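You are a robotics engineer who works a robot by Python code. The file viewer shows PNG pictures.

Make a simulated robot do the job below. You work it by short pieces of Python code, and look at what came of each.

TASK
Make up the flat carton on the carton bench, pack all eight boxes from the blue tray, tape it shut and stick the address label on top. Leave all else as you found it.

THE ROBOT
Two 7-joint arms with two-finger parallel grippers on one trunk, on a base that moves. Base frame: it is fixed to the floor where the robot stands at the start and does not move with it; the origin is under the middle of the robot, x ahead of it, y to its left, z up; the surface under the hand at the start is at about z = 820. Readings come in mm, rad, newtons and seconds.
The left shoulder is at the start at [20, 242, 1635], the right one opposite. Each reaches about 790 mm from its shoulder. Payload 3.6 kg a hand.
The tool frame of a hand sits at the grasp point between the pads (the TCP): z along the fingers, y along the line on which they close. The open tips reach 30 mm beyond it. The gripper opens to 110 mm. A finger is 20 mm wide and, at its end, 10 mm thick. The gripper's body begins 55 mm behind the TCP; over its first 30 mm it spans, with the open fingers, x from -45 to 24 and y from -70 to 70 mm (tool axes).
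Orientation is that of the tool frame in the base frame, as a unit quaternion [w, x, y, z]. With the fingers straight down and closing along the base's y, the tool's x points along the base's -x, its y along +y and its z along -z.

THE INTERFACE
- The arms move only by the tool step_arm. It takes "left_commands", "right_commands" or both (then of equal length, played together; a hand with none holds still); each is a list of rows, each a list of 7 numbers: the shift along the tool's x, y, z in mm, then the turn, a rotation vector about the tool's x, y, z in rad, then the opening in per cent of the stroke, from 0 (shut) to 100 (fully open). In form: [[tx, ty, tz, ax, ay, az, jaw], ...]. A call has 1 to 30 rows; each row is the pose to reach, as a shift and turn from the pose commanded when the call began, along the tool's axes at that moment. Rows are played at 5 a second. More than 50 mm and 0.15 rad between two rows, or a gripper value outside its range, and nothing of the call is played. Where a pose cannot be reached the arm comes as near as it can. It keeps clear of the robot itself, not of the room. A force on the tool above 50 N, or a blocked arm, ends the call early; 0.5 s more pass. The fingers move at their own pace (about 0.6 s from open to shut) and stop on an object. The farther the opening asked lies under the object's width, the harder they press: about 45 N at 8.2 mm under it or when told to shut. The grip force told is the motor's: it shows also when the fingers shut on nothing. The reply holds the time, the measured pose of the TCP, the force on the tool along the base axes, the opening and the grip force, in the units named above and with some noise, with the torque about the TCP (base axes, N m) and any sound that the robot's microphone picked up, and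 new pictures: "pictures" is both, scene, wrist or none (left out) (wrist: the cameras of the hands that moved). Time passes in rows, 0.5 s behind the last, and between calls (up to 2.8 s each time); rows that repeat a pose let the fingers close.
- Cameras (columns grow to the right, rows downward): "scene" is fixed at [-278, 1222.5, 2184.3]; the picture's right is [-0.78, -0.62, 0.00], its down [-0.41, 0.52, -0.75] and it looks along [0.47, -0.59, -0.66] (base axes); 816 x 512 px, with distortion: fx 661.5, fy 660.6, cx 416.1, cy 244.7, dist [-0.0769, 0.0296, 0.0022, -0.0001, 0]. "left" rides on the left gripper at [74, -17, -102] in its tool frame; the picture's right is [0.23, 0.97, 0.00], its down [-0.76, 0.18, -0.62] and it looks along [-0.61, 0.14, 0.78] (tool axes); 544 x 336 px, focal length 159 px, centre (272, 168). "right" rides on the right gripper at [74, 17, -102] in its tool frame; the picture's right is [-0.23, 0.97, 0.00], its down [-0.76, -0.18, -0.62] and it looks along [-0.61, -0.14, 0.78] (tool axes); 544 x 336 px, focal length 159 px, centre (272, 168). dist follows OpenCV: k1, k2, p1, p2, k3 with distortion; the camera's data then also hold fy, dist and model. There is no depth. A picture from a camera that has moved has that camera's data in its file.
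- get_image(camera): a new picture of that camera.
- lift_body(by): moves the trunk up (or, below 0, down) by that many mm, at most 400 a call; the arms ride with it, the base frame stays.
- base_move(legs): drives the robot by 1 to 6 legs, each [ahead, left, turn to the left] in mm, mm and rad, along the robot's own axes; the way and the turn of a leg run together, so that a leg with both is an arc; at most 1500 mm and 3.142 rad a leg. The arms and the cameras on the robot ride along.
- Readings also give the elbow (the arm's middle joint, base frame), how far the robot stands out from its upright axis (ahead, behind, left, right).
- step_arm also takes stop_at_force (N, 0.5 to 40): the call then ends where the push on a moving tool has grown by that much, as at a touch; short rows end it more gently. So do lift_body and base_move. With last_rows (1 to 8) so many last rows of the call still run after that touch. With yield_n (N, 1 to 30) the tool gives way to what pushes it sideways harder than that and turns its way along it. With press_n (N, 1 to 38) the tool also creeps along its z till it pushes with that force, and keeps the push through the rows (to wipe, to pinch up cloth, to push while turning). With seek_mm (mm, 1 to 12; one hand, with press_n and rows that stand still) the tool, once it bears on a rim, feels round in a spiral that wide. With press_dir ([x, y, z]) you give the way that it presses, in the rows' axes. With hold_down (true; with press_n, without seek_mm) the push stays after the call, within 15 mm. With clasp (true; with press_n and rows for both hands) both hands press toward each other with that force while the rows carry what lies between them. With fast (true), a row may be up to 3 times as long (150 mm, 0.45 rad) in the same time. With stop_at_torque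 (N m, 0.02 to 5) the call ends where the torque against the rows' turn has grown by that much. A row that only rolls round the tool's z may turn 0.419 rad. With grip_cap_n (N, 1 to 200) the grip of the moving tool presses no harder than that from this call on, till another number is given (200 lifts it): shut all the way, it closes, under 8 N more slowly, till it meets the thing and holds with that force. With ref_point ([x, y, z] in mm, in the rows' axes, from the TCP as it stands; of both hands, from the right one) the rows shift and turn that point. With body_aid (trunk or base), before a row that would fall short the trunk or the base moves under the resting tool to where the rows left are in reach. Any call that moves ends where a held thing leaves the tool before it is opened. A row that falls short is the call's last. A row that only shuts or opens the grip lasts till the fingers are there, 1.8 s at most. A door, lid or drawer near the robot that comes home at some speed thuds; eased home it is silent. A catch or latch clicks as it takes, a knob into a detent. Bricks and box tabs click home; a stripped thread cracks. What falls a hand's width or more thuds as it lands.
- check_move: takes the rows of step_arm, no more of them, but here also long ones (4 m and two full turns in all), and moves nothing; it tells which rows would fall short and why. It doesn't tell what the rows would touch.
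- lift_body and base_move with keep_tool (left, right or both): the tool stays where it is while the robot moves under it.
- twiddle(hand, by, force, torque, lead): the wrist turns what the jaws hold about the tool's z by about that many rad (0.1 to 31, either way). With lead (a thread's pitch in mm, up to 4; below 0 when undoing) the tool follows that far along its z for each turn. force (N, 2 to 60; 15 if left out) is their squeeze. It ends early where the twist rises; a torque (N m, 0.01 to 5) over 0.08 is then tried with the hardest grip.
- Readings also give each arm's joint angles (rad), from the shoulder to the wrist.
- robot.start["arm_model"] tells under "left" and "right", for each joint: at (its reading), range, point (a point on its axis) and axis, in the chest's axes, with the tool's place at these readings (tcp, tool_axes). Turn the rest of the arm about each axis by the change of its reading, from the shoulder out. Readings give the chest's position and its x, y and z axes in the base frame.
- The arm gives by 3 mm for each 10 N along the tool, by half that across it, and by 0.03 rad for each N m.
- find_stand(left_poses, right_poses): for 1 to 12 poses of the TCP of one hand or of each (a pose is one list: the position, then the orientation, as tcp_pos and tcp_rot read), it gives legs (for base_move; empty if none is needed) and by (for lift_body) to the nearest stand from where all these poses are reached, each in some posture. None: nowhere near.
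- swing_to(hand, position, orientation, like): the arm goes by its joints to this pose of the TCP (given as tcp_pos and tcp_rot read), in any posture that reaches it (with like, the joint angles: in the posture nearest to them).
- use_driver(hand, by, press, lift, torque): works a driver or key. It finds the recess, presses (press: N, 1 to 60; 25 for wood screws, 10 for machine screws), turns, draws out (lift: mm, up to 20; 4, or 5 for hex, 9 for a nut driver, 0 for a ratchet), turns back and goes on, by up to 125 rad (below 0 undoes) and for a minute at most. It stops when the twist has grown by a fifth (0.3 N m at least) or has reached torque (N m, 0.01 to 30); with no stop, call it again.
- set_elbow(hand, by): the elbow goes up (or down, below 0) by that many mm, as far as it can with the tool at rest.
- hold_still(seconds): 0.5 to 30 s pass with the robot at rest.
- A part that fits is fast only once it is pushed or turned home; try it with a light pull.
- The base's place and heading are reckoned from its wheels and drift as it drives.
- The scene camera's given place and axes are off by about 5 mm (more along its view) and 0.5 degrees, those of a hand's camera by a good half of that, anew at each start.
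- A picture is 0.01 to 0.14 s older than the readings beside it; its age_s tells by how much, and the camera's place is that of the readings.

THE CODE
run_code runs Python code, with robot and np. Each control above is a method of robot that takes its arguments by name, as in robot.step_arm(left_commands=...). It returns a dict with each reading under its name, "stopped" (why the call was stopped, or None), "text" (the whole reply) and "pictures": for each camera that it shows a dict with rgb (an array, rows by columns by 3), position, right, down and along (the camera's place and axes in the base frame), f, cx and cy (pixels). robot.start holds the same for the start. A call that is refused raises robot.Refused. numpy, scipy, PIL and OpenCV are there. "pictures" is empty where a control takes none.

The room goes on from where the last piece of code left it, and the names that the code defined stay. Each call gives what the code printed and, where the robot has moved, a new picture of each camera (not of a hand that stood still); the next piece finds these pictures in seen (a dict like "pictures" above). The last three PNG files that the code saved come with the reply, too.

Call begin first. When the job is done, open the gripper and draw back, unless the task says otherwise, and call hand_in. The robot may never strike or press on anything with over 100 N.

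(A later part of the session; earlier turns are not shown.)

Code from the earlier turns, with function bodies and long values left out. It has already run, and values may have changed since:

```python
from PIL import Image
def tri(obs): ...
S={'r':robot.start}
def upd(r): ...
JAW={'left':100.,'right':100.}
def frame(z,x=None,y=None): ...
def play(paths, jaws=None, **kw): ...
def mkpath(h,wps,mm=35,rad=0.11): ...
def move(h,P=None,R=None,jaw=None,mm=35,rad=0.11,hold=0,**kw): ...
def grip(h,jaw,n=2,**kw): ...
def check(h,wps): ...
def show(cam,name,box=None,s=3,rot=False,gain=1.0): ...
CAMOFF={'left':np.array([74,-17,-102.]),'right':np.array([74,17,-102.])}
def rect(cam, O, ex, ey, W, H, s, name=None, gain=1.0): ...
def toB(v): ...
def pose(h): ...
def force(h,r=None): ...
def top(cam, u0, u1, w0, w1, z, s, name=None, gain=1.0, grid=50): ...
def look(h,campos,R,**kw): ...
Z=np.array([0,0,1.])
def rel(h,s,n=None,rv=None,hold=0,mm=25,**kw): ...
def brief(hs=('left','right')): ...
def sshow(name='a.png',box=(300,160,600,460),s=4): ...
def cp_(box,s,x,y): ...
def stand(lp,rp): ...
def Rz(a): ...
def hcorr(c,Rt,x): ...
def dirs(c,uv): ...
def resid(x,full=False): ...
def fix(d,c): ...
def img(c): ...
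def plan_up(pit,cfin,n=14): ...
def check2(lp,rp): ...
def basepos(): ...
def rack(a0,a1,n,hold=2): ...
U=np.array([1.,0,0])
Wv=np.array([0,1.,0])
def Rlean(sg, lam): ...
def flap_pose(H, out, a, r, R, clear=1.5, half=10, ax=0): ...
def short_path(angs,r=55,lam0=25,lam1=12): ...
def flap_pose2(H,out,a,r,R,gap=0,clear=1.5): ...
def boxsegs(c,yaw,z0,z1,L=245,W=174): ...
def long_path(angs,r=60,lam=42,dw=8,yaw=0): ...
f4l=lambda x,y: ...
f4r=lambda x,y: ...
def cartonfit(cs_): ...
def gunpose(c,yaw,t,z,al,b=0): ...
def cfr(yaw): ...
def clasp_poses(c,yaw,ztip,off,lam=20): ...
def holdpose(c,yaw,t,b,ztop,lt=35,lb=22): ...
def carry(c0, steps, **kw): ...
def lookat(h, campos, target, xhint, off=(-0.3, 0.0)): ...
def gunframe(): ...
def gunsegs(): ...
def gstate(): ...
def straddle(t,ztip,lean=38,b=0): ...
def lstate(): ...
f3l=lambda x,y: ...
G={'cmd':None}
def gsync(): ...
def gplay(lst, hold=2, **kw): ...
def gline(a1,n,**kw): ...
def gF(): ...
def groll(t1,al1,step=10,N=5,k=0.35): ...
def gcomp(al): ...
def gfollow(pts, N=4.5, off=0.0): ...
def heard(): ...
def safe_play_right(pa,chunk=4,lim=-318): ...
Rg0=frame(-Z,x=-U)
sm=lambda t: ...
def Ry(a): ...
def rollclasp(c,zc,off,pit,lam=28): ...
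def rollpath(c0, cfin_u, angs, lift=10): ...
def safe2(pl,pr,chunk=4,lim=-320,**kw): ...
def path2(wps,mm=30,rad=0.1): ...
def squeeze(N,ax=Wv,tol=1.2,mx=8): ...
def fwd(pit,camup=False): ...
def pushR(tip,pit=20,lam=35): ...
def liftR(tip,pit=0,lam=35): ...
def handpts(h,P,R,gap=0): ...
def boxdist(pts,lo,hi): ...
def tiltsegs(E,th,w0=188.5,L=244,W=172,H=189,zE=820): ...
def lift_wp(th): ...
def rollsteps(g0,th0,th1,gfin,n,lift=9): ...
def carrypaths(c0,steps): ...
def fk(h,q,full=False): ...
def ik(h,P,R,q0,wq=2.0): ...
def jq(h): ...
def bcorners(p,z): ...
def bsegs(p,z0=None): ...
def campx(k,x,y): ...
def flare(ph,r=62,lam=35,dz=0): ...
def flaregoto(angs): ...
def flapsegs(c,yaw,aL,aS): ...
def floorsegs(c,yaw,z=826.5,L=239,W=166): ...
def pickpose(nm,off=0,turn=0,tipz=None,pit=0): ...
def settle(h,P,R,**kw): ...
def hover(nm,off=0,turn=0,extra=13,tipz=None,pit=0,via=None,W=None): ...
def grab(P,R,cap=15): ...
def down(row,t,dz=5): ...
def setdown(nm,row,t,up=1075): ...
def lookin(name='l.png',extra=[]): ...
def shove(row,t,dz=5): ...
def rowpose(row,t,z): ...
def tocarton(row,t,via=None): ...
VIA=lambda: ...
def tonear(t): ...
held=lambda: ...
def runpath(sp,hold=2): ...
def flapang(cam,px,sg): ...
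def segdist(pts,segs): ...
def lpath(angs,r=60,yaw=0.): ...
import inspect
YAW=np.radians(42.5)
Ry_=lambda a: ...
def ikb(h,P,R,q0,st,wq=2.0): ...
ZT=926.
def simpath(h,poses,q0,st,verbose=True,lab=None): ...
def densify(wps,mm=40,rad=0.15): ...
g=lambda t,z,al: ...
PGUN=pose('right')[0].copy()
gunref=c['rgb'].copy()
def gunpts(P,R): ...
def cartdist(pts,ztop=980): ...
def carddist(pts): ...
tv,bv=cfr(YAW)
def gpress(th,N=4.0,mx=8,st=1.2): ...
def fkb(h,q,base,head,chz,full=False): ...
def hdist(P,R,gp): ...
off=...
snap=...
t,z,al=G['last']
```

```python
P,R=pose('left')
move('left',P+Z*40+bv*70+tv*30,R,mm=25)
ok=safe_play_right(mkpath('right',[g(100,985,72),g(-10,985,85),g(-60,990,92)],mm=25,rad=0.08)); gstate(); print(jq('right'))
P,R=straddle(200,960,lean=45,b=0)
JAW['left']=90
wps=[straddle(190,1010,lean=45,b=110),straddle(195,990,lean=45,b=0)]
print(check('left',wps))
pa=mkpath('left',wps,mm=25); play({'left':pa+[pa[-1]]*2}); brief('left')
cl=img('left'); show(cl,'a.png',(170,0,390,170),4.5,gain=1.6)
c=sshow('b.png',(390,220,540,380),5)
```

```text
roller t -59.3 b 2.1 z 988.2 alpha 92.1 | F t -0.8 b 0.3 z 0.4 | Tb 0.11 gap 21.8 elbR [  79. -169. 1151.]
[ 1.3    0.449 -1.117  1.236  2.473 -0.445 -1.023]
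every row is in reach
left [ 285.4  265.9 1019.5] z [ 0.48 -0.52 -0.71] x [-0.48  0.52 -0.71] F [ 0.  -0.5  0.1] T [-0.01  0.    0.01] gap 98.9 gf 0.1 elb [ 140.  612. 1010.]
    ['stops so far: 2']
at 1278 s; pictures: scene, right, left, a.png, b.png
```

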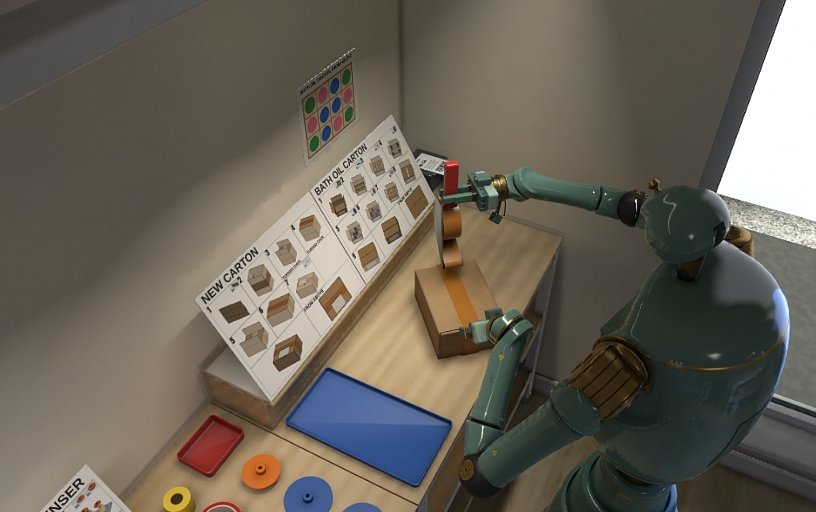

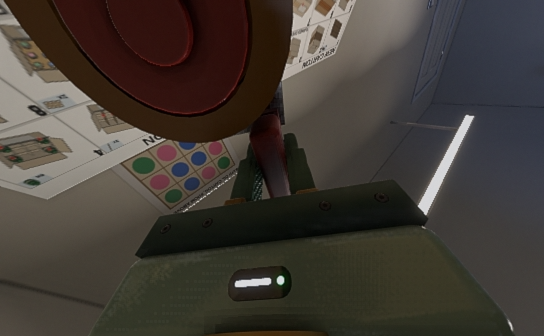

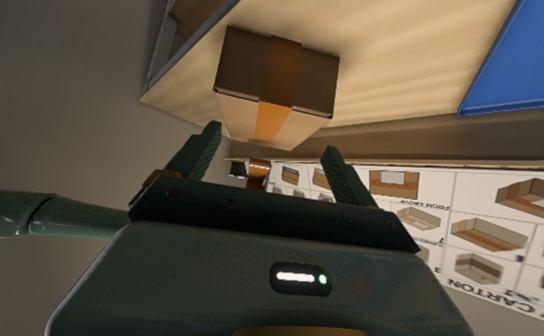

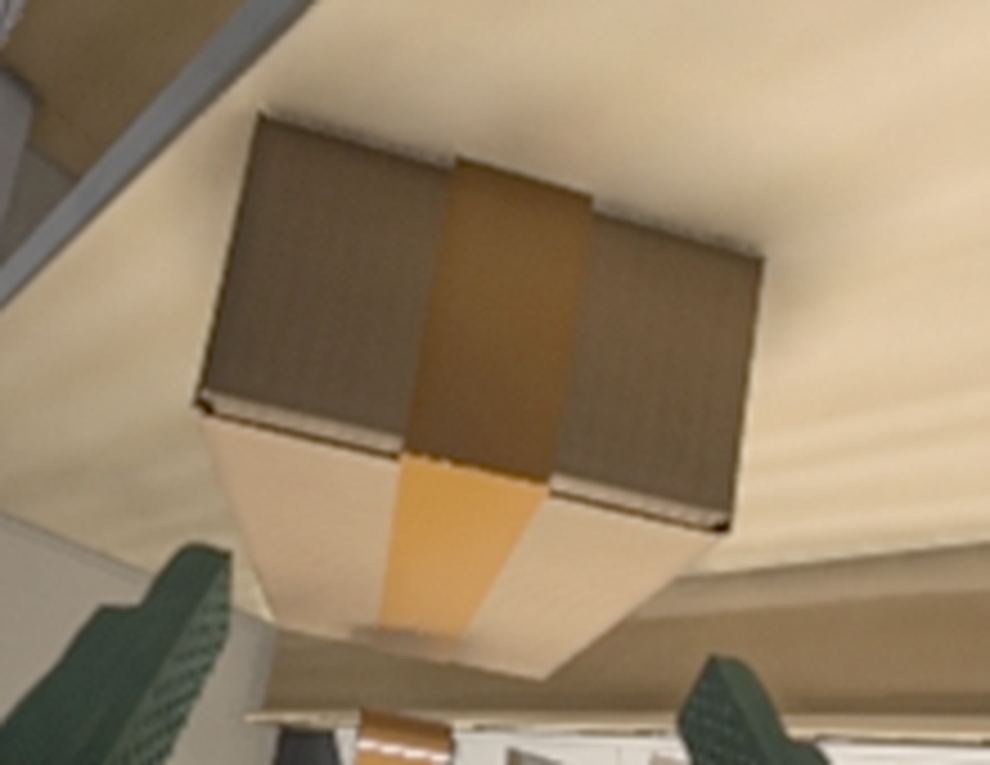

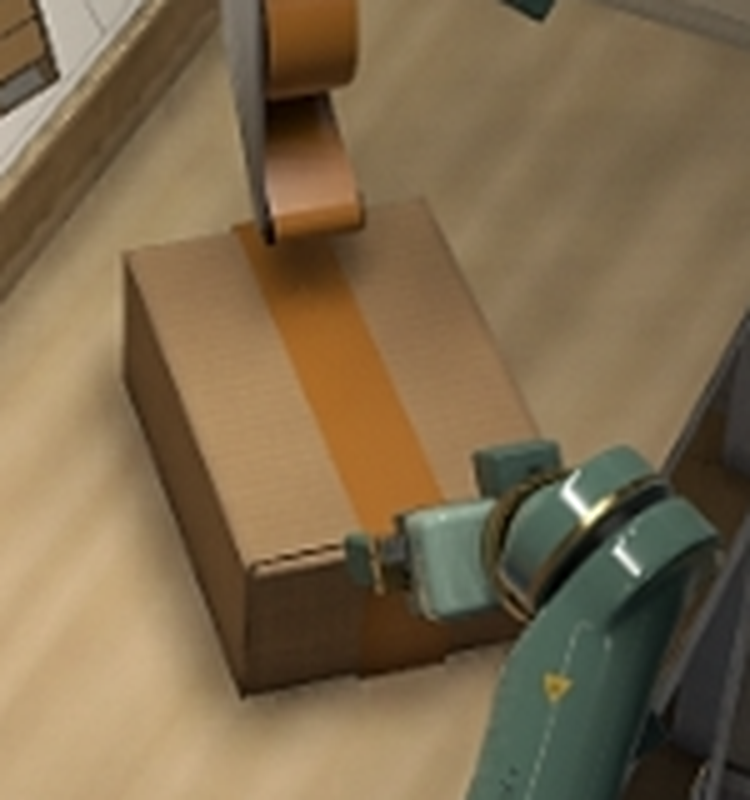

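```python
P,R=pose('left'); R2=Rz(YAW)@Rlean(1,np.radians(26))
move('left',np.array([375,370,1030.]),R2,mm=30)
ok=safe_play_right(mkpath('right',[g(-95,1005,98)],mm=25,rad=0.08)); print(jq('right'))
b,hd,_=basepos(); d=np.array([-29.7,254.5])-b
r=upd(robot.base_move(legs=[[0,0,float(0.002-hd)],[float(d[0]),float(d[1]),0]],keep_tool='both')); brief(); print(basepos()); gstate(); print(jq('right'))
```

```text
[ 1.311  0.319 -0.892  0.915  2.452 -0.745 -0.913]
left [ 375.8  376.5 1031.8] z [ 0.3  -0.32 -0.9 ] x [-0.61  0.66 -0.44] F [-1.   0.2 -0.1] T [-0.02  0.    0.03] gap 98.9 gf 0.1 elb [ 213.  671. 1070.]
right [ 527.5    2.4 1195. ] z [0.74 0.68 0.01] x [-0.09  0.11 -0.99] F [-0.6 -0.4 -4.4] T [-0.    0.05 -0.03] gap 21.8 gf 45.1 elb [ 139. -276. 1173.]
    ['stops so far: 2']
(array([-30. , 247.7]), 0.004, array([   7.,  250., 1248.]))
roller t -92.5 b 1.4 z 1004.4 alpha 98.1 | F t 0.1 b -0.7 z -0.5 | Tb 0.03 gap 21.8 elbR [ 139. -276. 1173.]
[ 0.962  1.203 -0.885  1.937  2.267 -0.161 -0.686]
at 1286 s; pictures: scene, right, left
```

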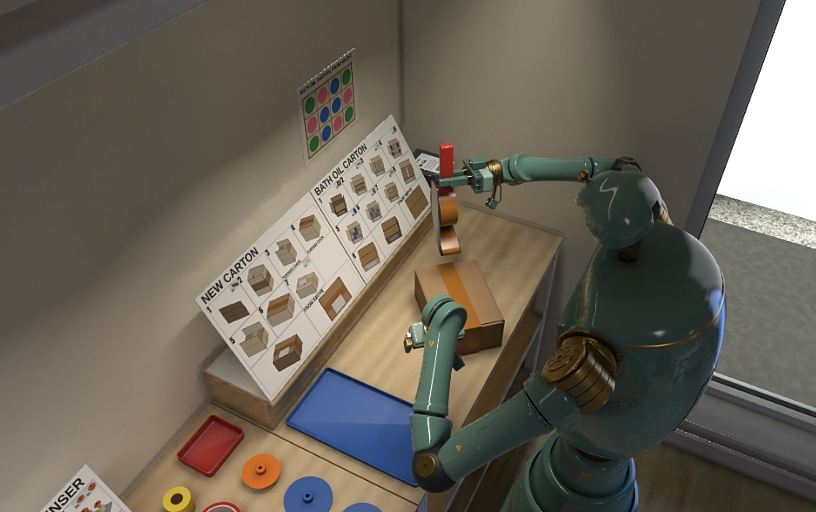

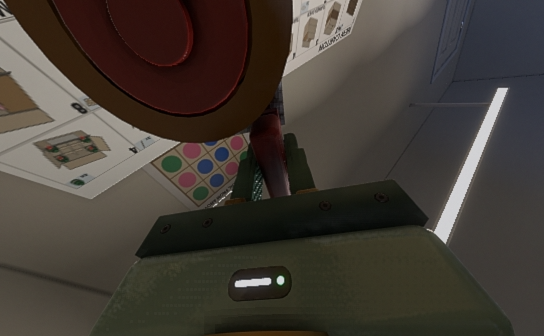

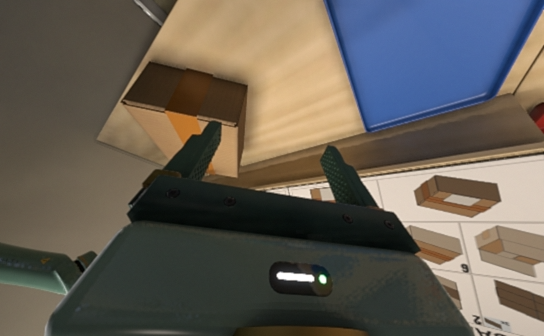

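```python
ok=safe_play_right(mkpath('right',[g(-175,ZT+90,103)],mm=25,rad=0.08)); print(jq('right'))
wps=[(PGUN+np.array([-5,25,195]),Rg0),(PGUN+np.array([-15,10,120]),Rg0),(PGUN+np.array([-15,5,50]),Rg0),(PGUN+Z*15,Rg0)]
pa=mkpath('right',wps,mm=25,rad=0.08); print(check('right',pa[::3]+[pa[-1]]))
if ok:
    for i in range(0,len(pa),4):
        ok=safe_play_right(pa[i:i+4]); print(jq('right').round(2),pose('right')[0].round(0),toB(S['r']['right_elbow']).round(0))
        if not ok or 'reach' in S['r']['text'] or np.linalg.norm(force('right'))>8: break
brief('right')
c=img('scene'); show(c,'a.png',(430,190,550,290),8); Image.fromarray(gunref).crop((430,190,550,290)).resize((960,800),Image.LANCZOS).save('b.png')
```

```text
[ 0.962  1.019 -0.665  1.494  2.501 -0.613 -0.712]
every row is in reach
[ 1.18  1.18 -0.98  1.59  2.2  -0.63 -0.23] [ 581.  -89. 1170.] [ 159. -274. 1192.]
[ 1.37  1.18 -1.15  1.6   1.99 -0.9   0.24] [ 570. -100. 1145.] [ 166. -270. 1217.]
[ 1.47  1.14 -1.24  1.55  1.96 -1.23  0.51] [ 556. -119. 1115.] [ 179. -264. 1221.]
[ 1.56  1.05 -1.35  1.44  2.02 -1.56  0.73] [ 544. -136. 1086.] [ 205. -248. 1233.]
[ 1.64  0.94 -1.52  1.29  2.13 -1.85  0.92] [ 527. -152. 1058.] [ 232. -227. 1243.]
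[ 1.52  0.93 -1.53  1.23  2.07 -1.77  0.84] [ 518. -166.  995.] [ 234. -224. 1216.]
[ 1.34  0.88 -1.52  1.12  1.92 -1.55  0.71] [ 512. -175.  903.] [ 234. -213. 1174.]
[ 1.28  0.76 -1.49  0.89  1.9  -1.48  0.56] [ 531. -179.  871.] [ 255. -187. 1157.]
right [ 530.6 -179.5  870.9] z [ 0. -0. -1.] x [-1.  0. -0.] F [ 0.4 -0.8 -4.2] T [ 0.03 -0.3   0.03] gap 21.8 gf 44.4 elb [ 255. -187. 1157.]
    ['stops so far: 2']
at 1298 s; pictures: scene, right, a.png, b.png
```

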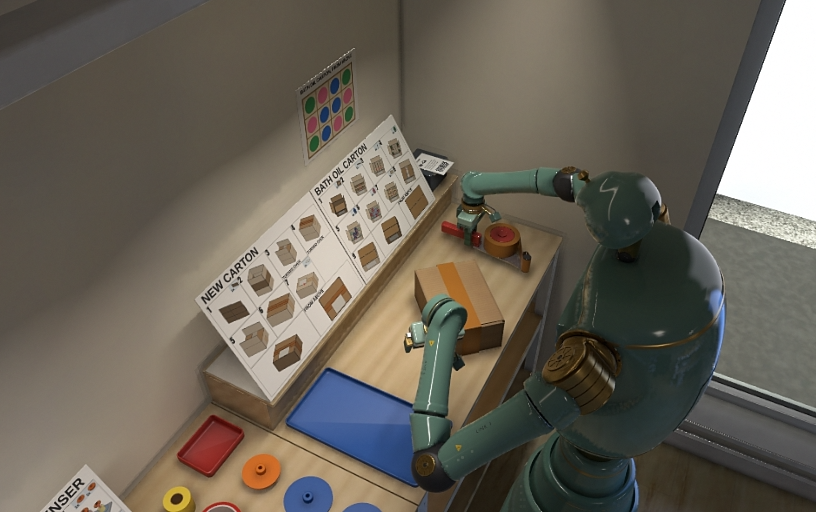

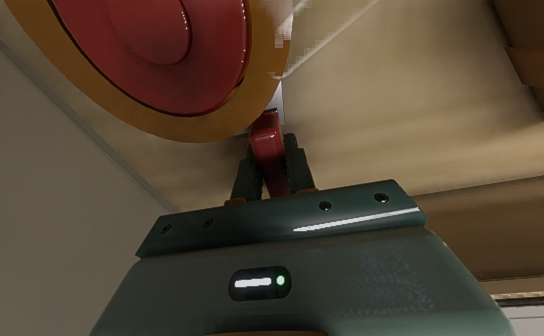

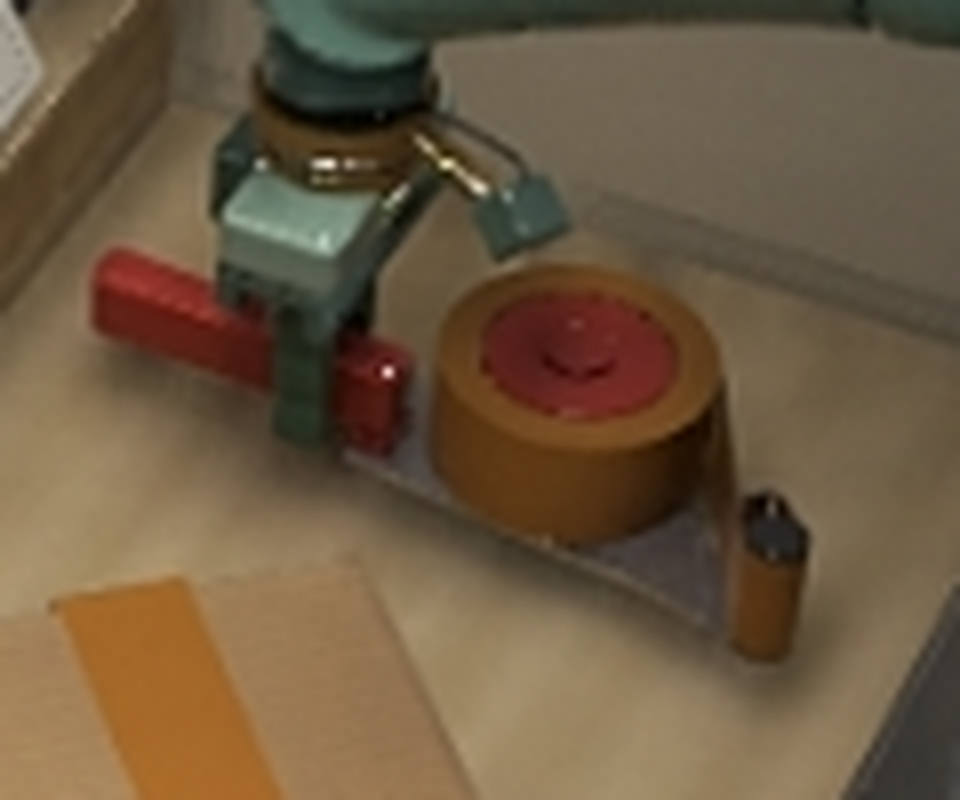

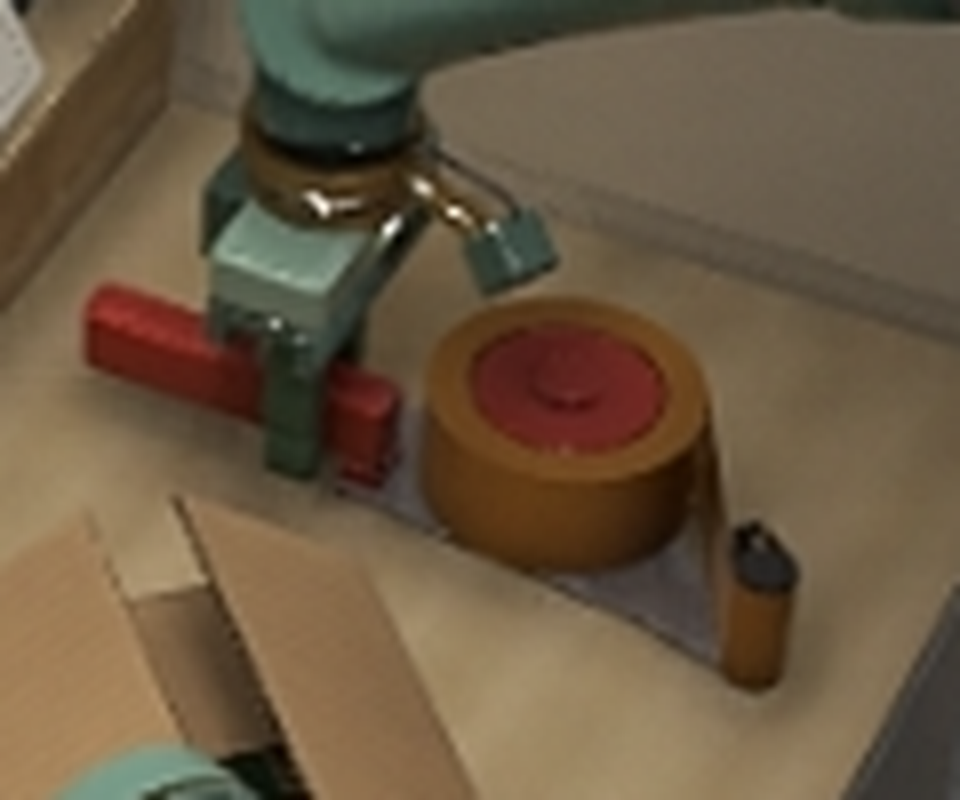

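```python
move('right',PGUN+np.array([2,0,4.]),Rg0,mm=4,hold=2); brief('right')
for k in range(6):
    if force('right')[2]>-1.0: break
    rel('right',-Z*1.2,n=1,hold=3); brief('right')
grip('right',40,n=5); brief('right')
P,R=pose('right'); move('right',P+Z*20,R,mm=7); 
ok=safe_play_right(mkpath('right',[(P+np.array([-10,5,110]),R)],mm=25)); brief('right')
c=img('scene'); show(c,'a.png',(430,190,550,290),8)
```

```text
right [ 534.1 -180.6  857.8] z [ 0. -0. -1.] x [-1.  0. -0.] F [ 0.1  0.6 -4.4] T [ 0.08 -0.33  0.  ] gap 21.8 gf 44.8 elb [ 259. -175. 1145.]
    ['stops so far: 2']
right [ 533.1 -182.8  854.6] z [ 0. -0. -1.] x [-1.  0. -0.] F [ 0.4  0.2 -4.5] T [ 0.08 -0.31 -0.01] gap 21.8 gf 44.7 elb [ 261. -175. 1146.]
    ['stops so far: 2']
right [ 533.3 -182.5  855.4] z [ 0.  0. -1.] x [-1.  0.  0.] F [-0.3 -0.4 -3.4] T [ 0.08 -0.21  0.02] gap 21.8 gf 44.3 elb [ 260. -177. 1144.]
    ['stops so far: 2']
right [ 533.7 -182.1  853.9] z [-0. -0. -1.] x [-1.  0.  0.] F [ 0.7  0.6 -1.7] T [ 0.1  -0.24 -0.01] gap 21.8 gf 45.2 elb [ 259. -174. 1148.]
    ['stops so far: 2']
right [ 533.2 -180.3  855.3] z [-0. -0. -1.] x [-1.  0.  0.] F [0.5 0.8 1.7] T [ 0.22  0.49 -0.04] gap 21.8 gf 45.0 elb [ 261. -174. 1145.]
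    ['stops so far: 2']
right [ 533.7 -180.4  854.8] z [ 0.  0. -1.] x [-1.  0.  0.] F [ 0.1  0.5 -0.2] T [0.   0.02 0.01] gap 43.8 gf 0.1 elb [ 261. -171. 1144.]
    ['stops so far: 2']
right [ 522.3 -176.6  960.8] z [ 0. -0. -1.] x [-1.  0. -0.] F [-0.2  0.6  1.2] T [-0.01  0.04 -0.01] gap 43.8 gf 0.0 elb [ 236. -217. 1196.]
    ['stops so far: 2']
at 1308 s; pictures: scene, right, a.png
```

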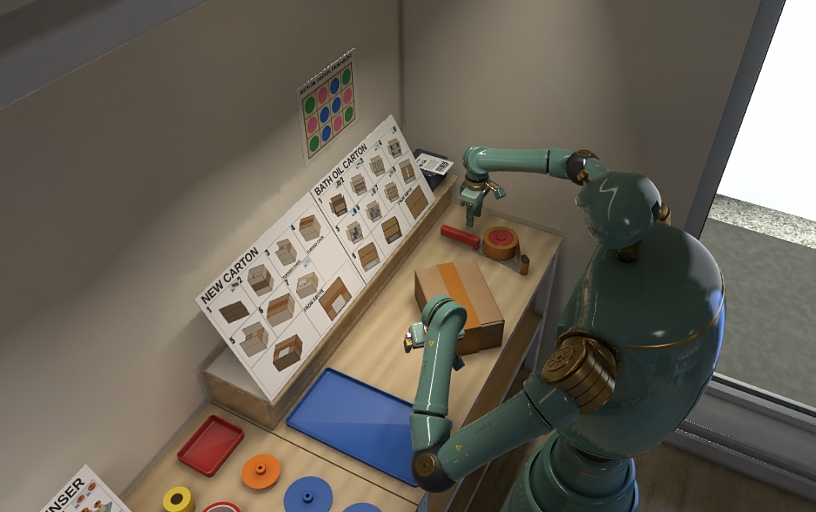

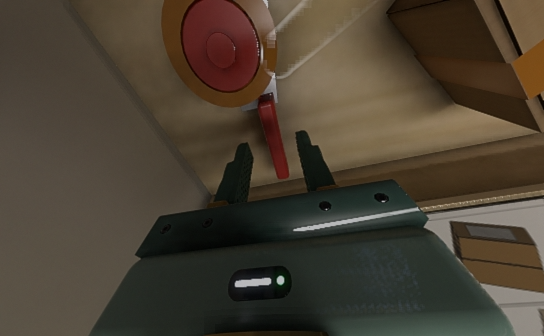

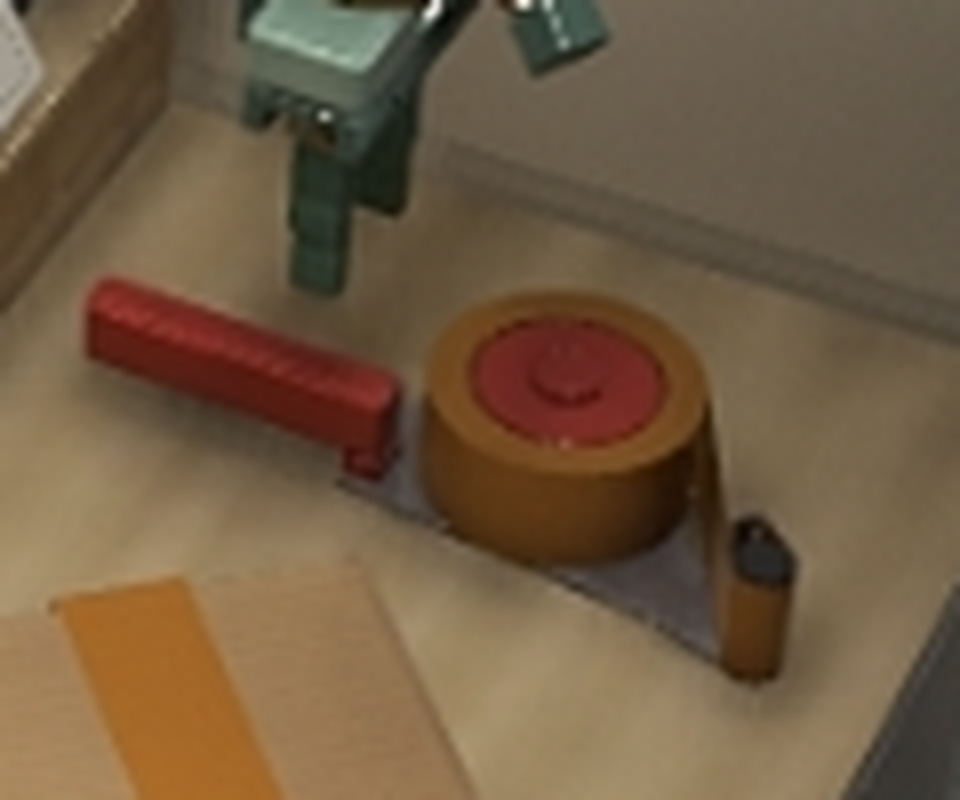

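```python
cr=img('right')
show(cr,'a.png',(370,0,544,150),5,gain=1.8)
show(c,'b.png',(400,135,470,205),13,gain=1.2)
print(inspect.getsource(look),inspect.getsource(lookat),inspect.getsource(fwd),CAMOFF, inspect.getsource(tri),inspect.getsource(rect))
```

```text
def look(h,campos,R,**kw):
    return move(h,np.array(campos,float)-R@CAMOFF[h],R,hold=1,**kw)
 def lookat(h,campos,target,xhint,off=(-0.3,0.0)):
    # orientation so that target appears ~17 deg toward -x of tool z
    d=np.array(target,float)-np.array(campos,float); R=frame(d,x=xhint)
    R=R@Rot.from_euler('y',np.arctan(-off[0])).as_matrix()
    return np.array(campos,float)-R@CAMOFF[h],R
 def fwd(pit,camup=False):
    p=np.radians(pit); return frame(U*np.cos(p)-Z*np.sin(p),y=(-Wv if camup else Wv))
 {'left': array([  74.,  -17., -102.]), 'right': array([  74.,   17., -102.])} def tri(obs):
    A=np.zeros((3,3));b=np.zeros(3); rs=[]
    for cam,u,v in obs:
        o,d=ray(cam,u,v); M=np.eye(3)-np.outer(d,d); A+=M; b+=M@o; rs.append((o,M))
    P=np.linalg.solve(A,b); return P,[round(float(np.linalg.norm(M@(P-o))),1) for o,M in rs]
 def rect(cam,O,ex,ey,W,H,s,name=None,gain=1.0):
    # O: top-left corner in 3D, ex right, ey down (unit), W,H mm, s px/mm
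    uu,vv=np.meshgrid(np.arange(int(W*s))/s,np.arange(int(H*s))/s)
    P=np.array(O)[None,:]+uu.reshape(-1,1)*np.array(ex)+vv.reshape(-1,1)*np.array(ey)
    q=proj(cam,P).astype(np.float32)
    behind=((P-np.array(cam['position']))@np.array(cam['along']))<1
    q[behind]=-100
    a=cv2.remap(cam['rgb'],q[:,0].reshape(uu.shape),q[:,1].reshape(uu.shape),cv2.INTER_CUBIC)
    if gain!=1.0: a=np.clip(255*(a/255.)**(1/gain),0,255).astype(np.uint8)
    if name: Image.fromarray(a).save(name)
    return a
at 1308 s; pictures: a.png, b.png
```

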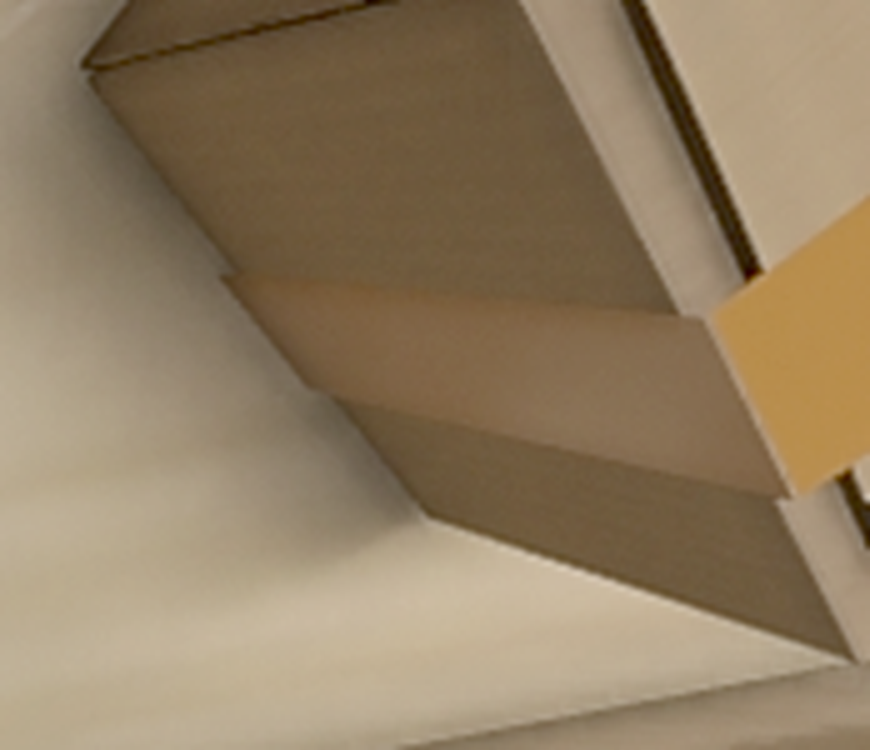

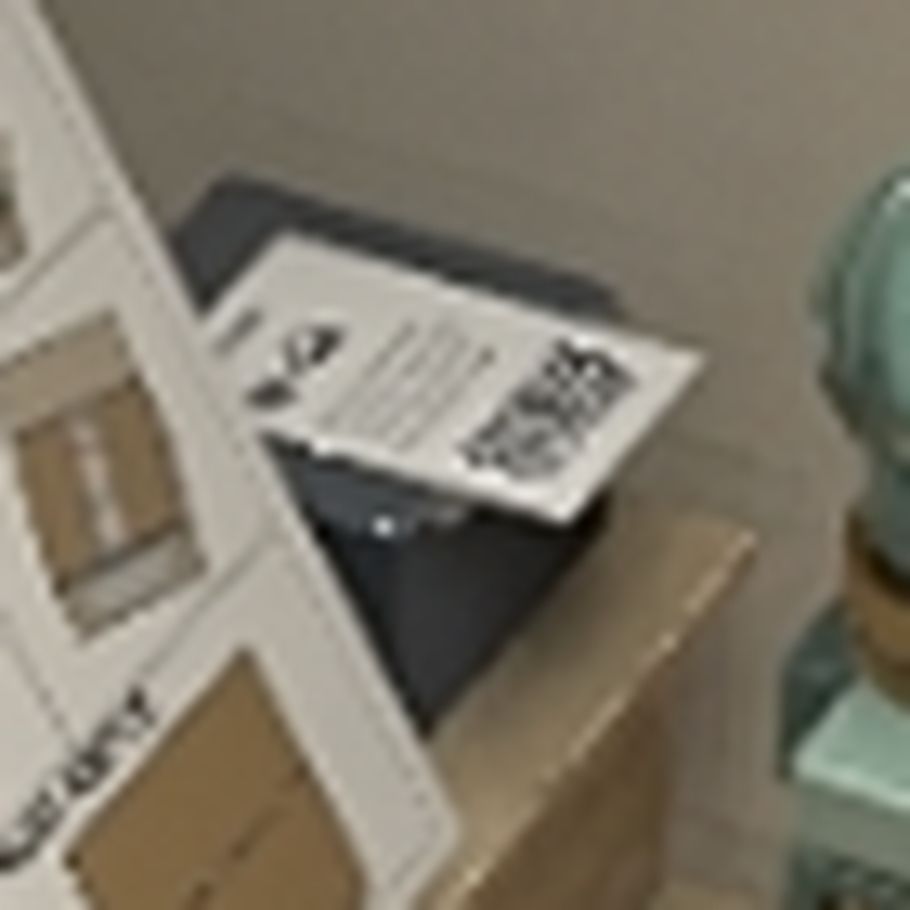

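```python
def Rpin(pit,yaw=0.,side=1):
    p=np.radians(pit); d=Rz(yaw)@(U*np.cos(p)-Z*np.sin(p)); return frame(d,x=side*(Rz(yaw)@Wv))
CHX=37.
st=((-30,247.7),0.004,1248)
for side in (1,-1):
    wps=[pose('right'),(np.array([500,-170,1010.]),Rpin(60,0,side)),(np.array([545,-190,1085.]),Rpin(25,0,side)),(np.array([640,-230,1035.]),Rpin(0,0,side))]
    ps,idx=densify(wps); print('side',side); o=simpath('right',ps,jq('right'),st,lab=idx); print(min(x[2][3][1] for x in o))
    print(check('right',wps[1:]))
```

```text
side 1
0 [ 522. -177.  961.] [ 1.42  0.9  -1.46  1.15  1.99 -1.71  0.78] err 0.0 elb [ 239. -219. 1196.] wr [ 522. -177. 1151.]
11 [ 500. -170. 1010.] [ 1.38  1.28 -1.45  1.78  1.48 -1.16  2.5 ] err 0.0 elb [ 142. -284. 1216.] wr [ 405. -170. 1175.]
16 [ 545. -190. 1085.] [ 1.22  1.39 -1.33  1.86  0.62 -0.61  2.85] err 0.0 elb [ 108. -295. 1216.] wr [ 373. -190. 1165.]
19 [ 640. -230. 1035.] [ 0.59  0.77 -0.35  1.2  -0.34  0.02  2.73] err 0.0 elb [ 162. -204. 1057.] wr [ 450. -230. 1035.]
-295.150586263833
every row is in reach
side -1
0 [ 522. -177.  961.] [ 1.42  0.9  -1.46  1.15  1.99 -1.71  0.78] err 0.0 elb [ 239. -219. 1196.] wr [ 522. -177. 1151.]
11 [ 500. -170. 1010.] [ 1.31  1.28 -1.37  1.78  1.48 -1.19 -0.64] err 0.0 elb [ 141. -284. 1211.] wr [ 405. -170. 1175.]
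16 [ 545. -190. 1085.] [ 1.15  1.38 -1.25  1.86  0.64 -0.62 -0.32] err 0.0 elb [ 107. -295. 1213.] wr [ 373. -190. 1165.]
19 [ 640. -230. 1035.] [ 0.59  0.77 -0.35  1.2  -0.42  0.02 -0.33] err 0.0 elb [ 162. -203. 1056.] wr [ 450. -230. 1035.]
-294.9391546098077
every row is in reach
at 1308 s; pictures: scene
```

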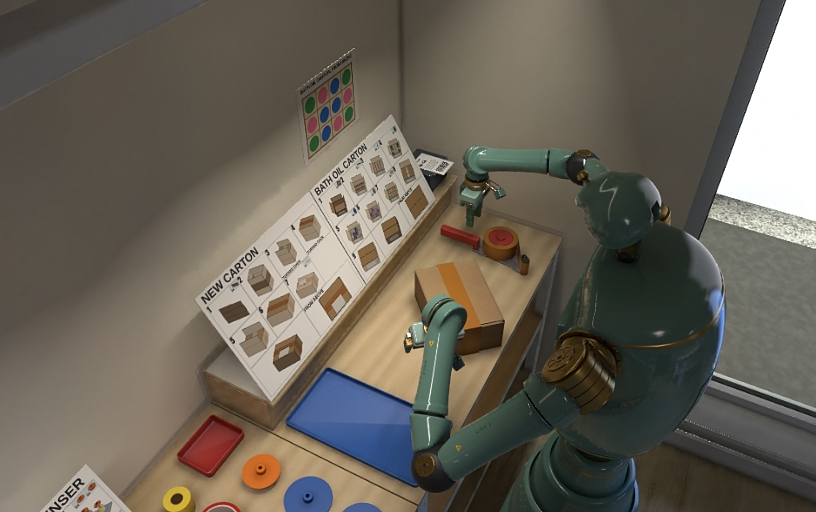

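```python
JAW['right']=80
wps=[(np.array([520,-165,1010.]),Rpin(70,0,-1)),(np.array([560,-185,1060.]),Rpin(40,0,-1))]
pa=mkpath('right',wps,mm=25,rad=0.1)
for P,R in pa[::3]+[pa[-1]]:
    p=handpts('right',P,R,88); print(P.round(0),'card %.0f wmin %.0f umax %.0f zmin %.0f'%(carddist(p),p[:,1].min(),p[:,0].max(),p[:,2].min()))
ok=safe_play_right(pa,chunk=3,lim=-305); brief('right'); print(jq('right'))
move('right',None,None,hold=1)
cr1=img('right'); show(cr1,'a.png',None,2,gain=1.3)
```

```text
[ 522. -176.  964.] card 93 wmin -247 umax 572 zmin 933
[ 522. -174.  972.] card 74 wmin -245 umax 584 zmin 938
[ 521. -172.  981.] card 70 wmin -238 umax 591 zmin 943
[ 521. -170.  990.] card 68 wmin -253 umax 591 zmin 949
[ 521. -168.  998.] card 69 wmin -267 umax 584 zmin 954
[ 520. -166. 1007.] card 74 wmin -274 umax 582 zmin 961
[ 533. -172. 1027.] card 78 wmin -282 umax 595 zmin 974
[ 553. -182. 1052.] card 83 wmin -292 umax 613 zmin 992
[ 560. -185. 1060.] card 85 wmin -295 umax 618 zmin 999
right [ 562.6 -186.1 1060.9] z [ 0.77  0.   -0.64] x [-0.   -1.   -0.01] F [ 0.2 -0.   0. ] T [ 0.05  0.   -0.01] gap 88.1 gf 0.0 elb [ 141. -281. 1199.]
    ['stops so far: 2']
[ 1.227  1.255 -1.206  1.709  1.187 -0.885 -0.691]
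at 1316 s; pictures: scene, right, a.png
```

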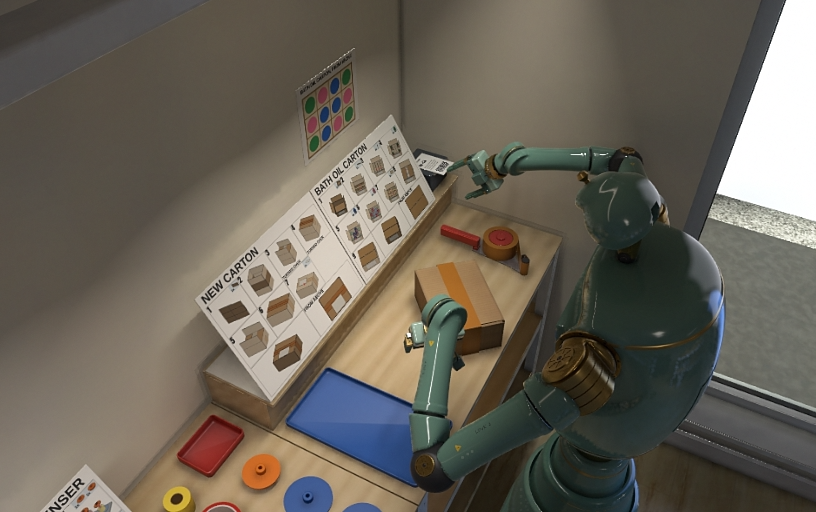

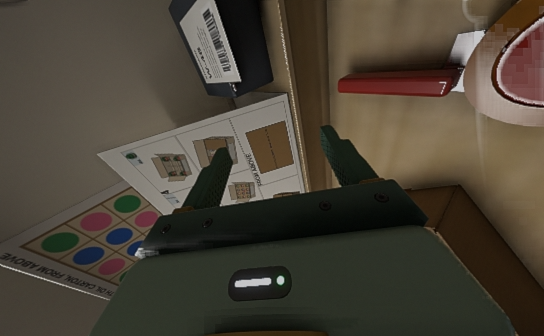

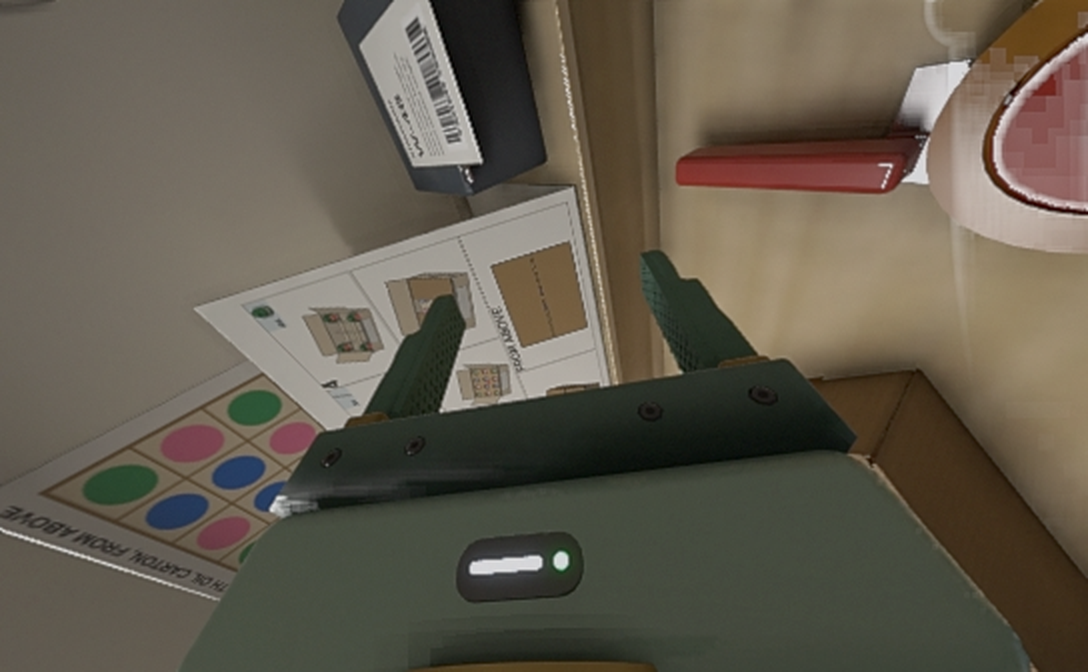

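```python
bx=(400,135,470,205)
print(tri([(cr1,240.7,81.3),(c,*cp_(bx,13,567,522))]),tri([(cr1,179.5,21),(c,*cp_(bx,13,287,232))]))
ok=safe_play_right(mkpath('right',[(np.array([585,-215,1115.]),Rpin(40,np.radians(-8),-1))],mm=20),chunk=2,lim=-312); move('right',None,None,hold=1); brief('right')
cr2=img('right'); show(cr2,'a.png',(170,0,330,160),6,gain=1.3)
if ok:
    ok=safe_play_right(mkpath('right',[(np.array([590,-215,1060.]),Rpin(15,np.radians(-5),-1))],mm=20),chunk=2,lim=-312); move('right',None,None,hold=1); brief('right')
    cr3=img('right'); show(cr3,'b.png',(190,0,350,160),6,gain=1.3)
show(cr1,'c.png',(160,0,290,110),7,gain=1.3)
```

```text
(array([ 642.563, -236.949, 1021.86 ]), [0.2, 0.2]) (array([ 753.968, -309.345, 1022.025]), [3.2, 3.2])
right [ 583.8 -218.4 1114.6] z [ 0.75 -0.1  -0.65] x [-0.14 -0.99 -0.  ] F [-0.1  0.9 -0.6] T [-0.04  0.04  0.03] gap 88.1 gf 0.0 elb [ 160. -273. 1215.]
    ['stops so far: 2']
right [ 590.2 -215.6 1060. ] z [ 0.96 -0.09 -0.25] x [-0.09 -1.    0.  ] F [ 0.3 -0.1  1.4] T [-0.01 -0.02  0.01] gap 88.1 gf 0.0 elb [ 131. -274. 1160.]
    ['stops so far: 2']
at 1321 s; pictures: scene, right, a.png, b.png, c.png
```

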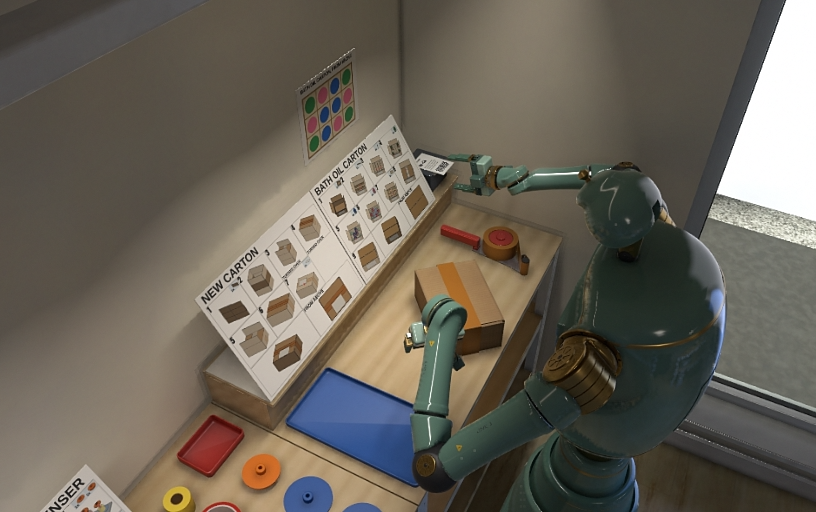

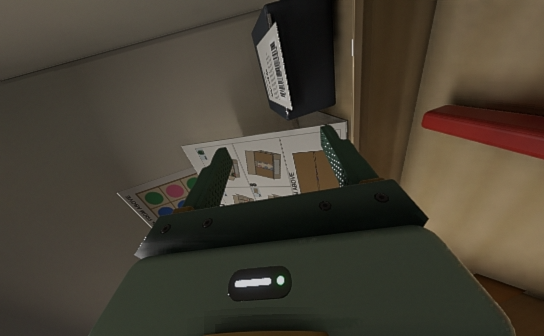

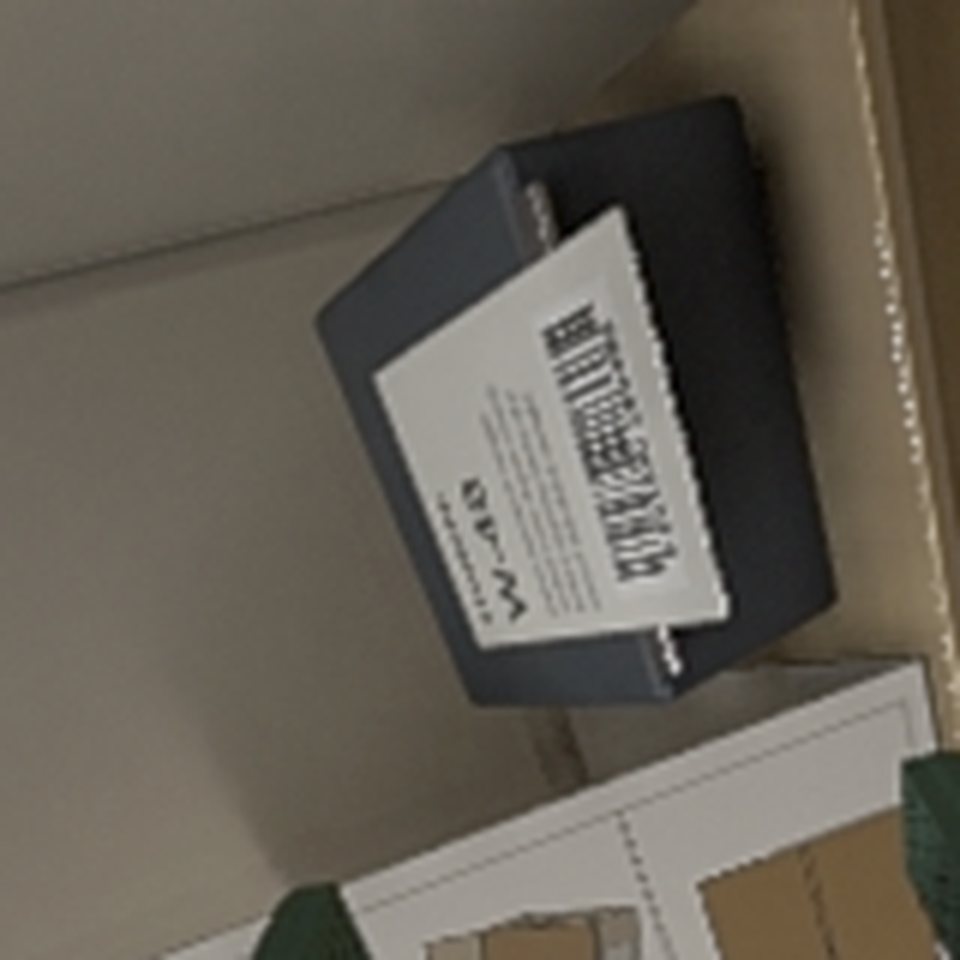

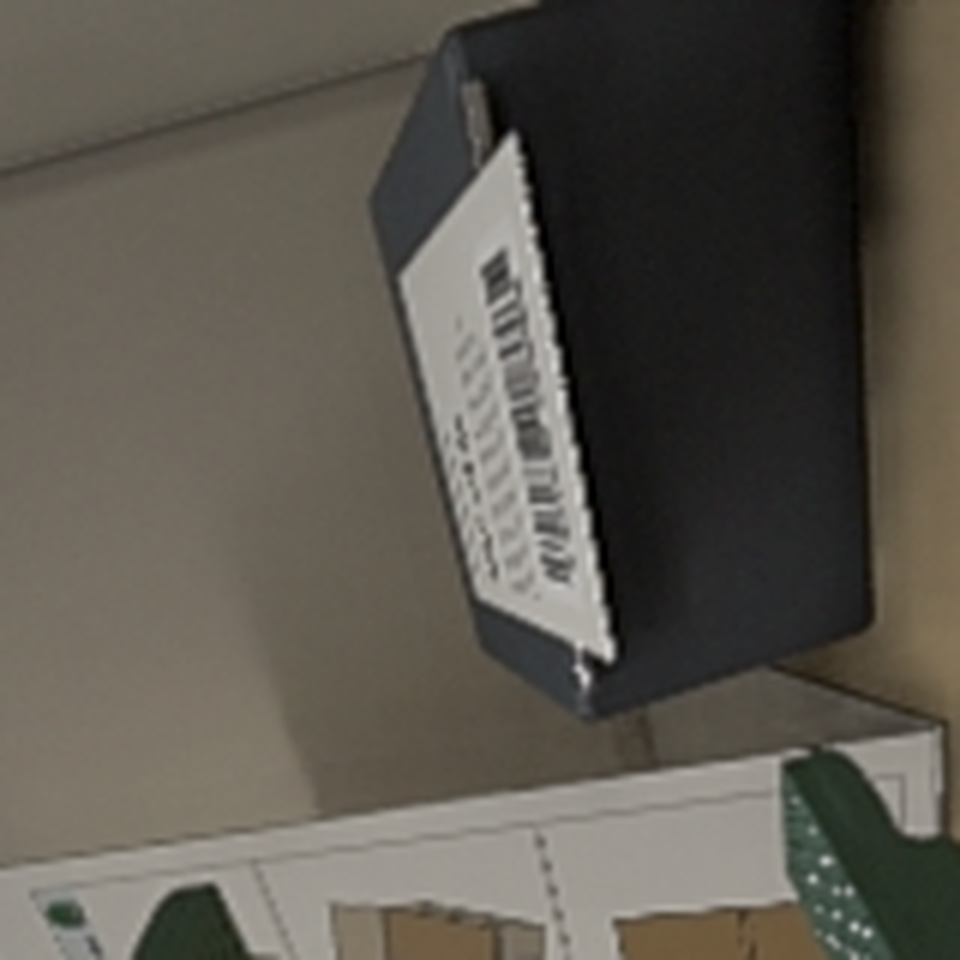

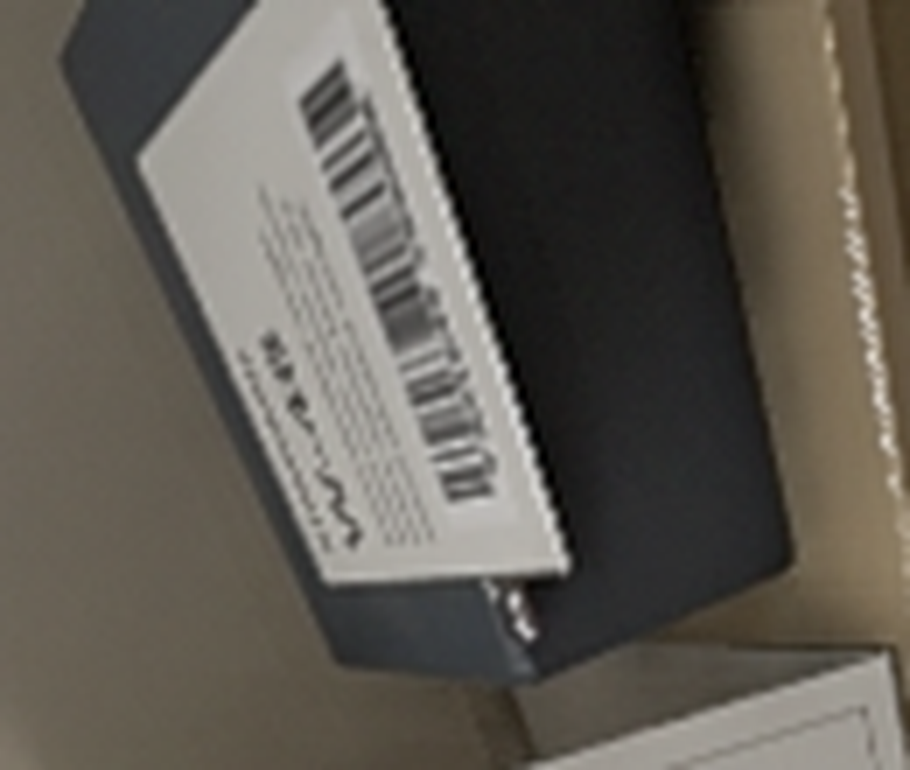

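```python
b1=((160,0,290,110),7); b2=((170,0,330,160),6); b3=((190,0,350,160),6)
ob=dict(FL=[(cr1,b1,569,572),(cr2,b2,728,617),(cr3,b3,612,660)],
 FR=[(cr2,b2,619,206),(cr3,b3,514,131)],
 BR=[(cr1,b1,137,157),(cr2,b2,374,376),(cr3,b3,398,274)],
 BL=[(cr1,b1,326,584),(cr2,b2,481,647),(cr3,b3,477,597)],
 blkTL=[(cr1,b1,532,684),(cr2,b2,671,700),(cr3,b3,589,718)],
 blkTR=[(cr2,b2,503,146),(cr3,b3,452,33)],
 blkBL=[(cr1,b1,792,566),(cr2,b2,835,600),(cr3,b3,873,624)],
 bar=[(cr1,b1,530,640),(cr2,b2,678,673),(cr3,b3,585,685)],
 card=[(cr1,b1,890,654),(cr2,b2,920,660),(cr3,b3,940,727)])
LP={}
for k,v in ob.items():
    P,e=tri([(cm,*cp_(*b,x,y)) for cm,b,x,y in v]); LP[k]=P; print(k,P.round(1),e)
print('len',np.linalg.norm(LP['FL']-LP['BL']),np.linalg.norm(LP['FR']-LP['BR']),'wid',np.linalg.norm(LP['FL']-LP['FR']),np.linalg.norm(LP['BL']-LP['BR']))
top(cr2,620,790,-350,-200,1021,5,'a.png',gain=1.3,grid=20)
```

```text
FL [ 656.3 -235.9 1014.2] [1.1, 0.7, 0.5]
FR [ 657.2 -312.4 1014.6] [0.1, 0.1]
BR [ 771.  -310.5 1014.9] [0.9, 0.1, 0.8]
BL [ 769.  -234.7 1015.6] [0.9, 0.4, 0.5]
blkTL [ 688.  -216.  1012.1] [1.5, 0.5, 1.2]
blkTR [ 689.  -331.7 1012.1] [0.4, 0.4]
blkBL [ 692.9 -215.2  939.4] [1.5, 1.0, 0.6]
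bar [ 680.3 -224.6 1013.5] [1.3, 0.8, 2.1]
card [ 664.7 -197.4  941. ] [1.0, 0.5, 0.7]
len 112.6564345092012 113.77234046335575 wid 76.48300041923328 75.78664452911077
at 1321 s; pictures: a.png
```

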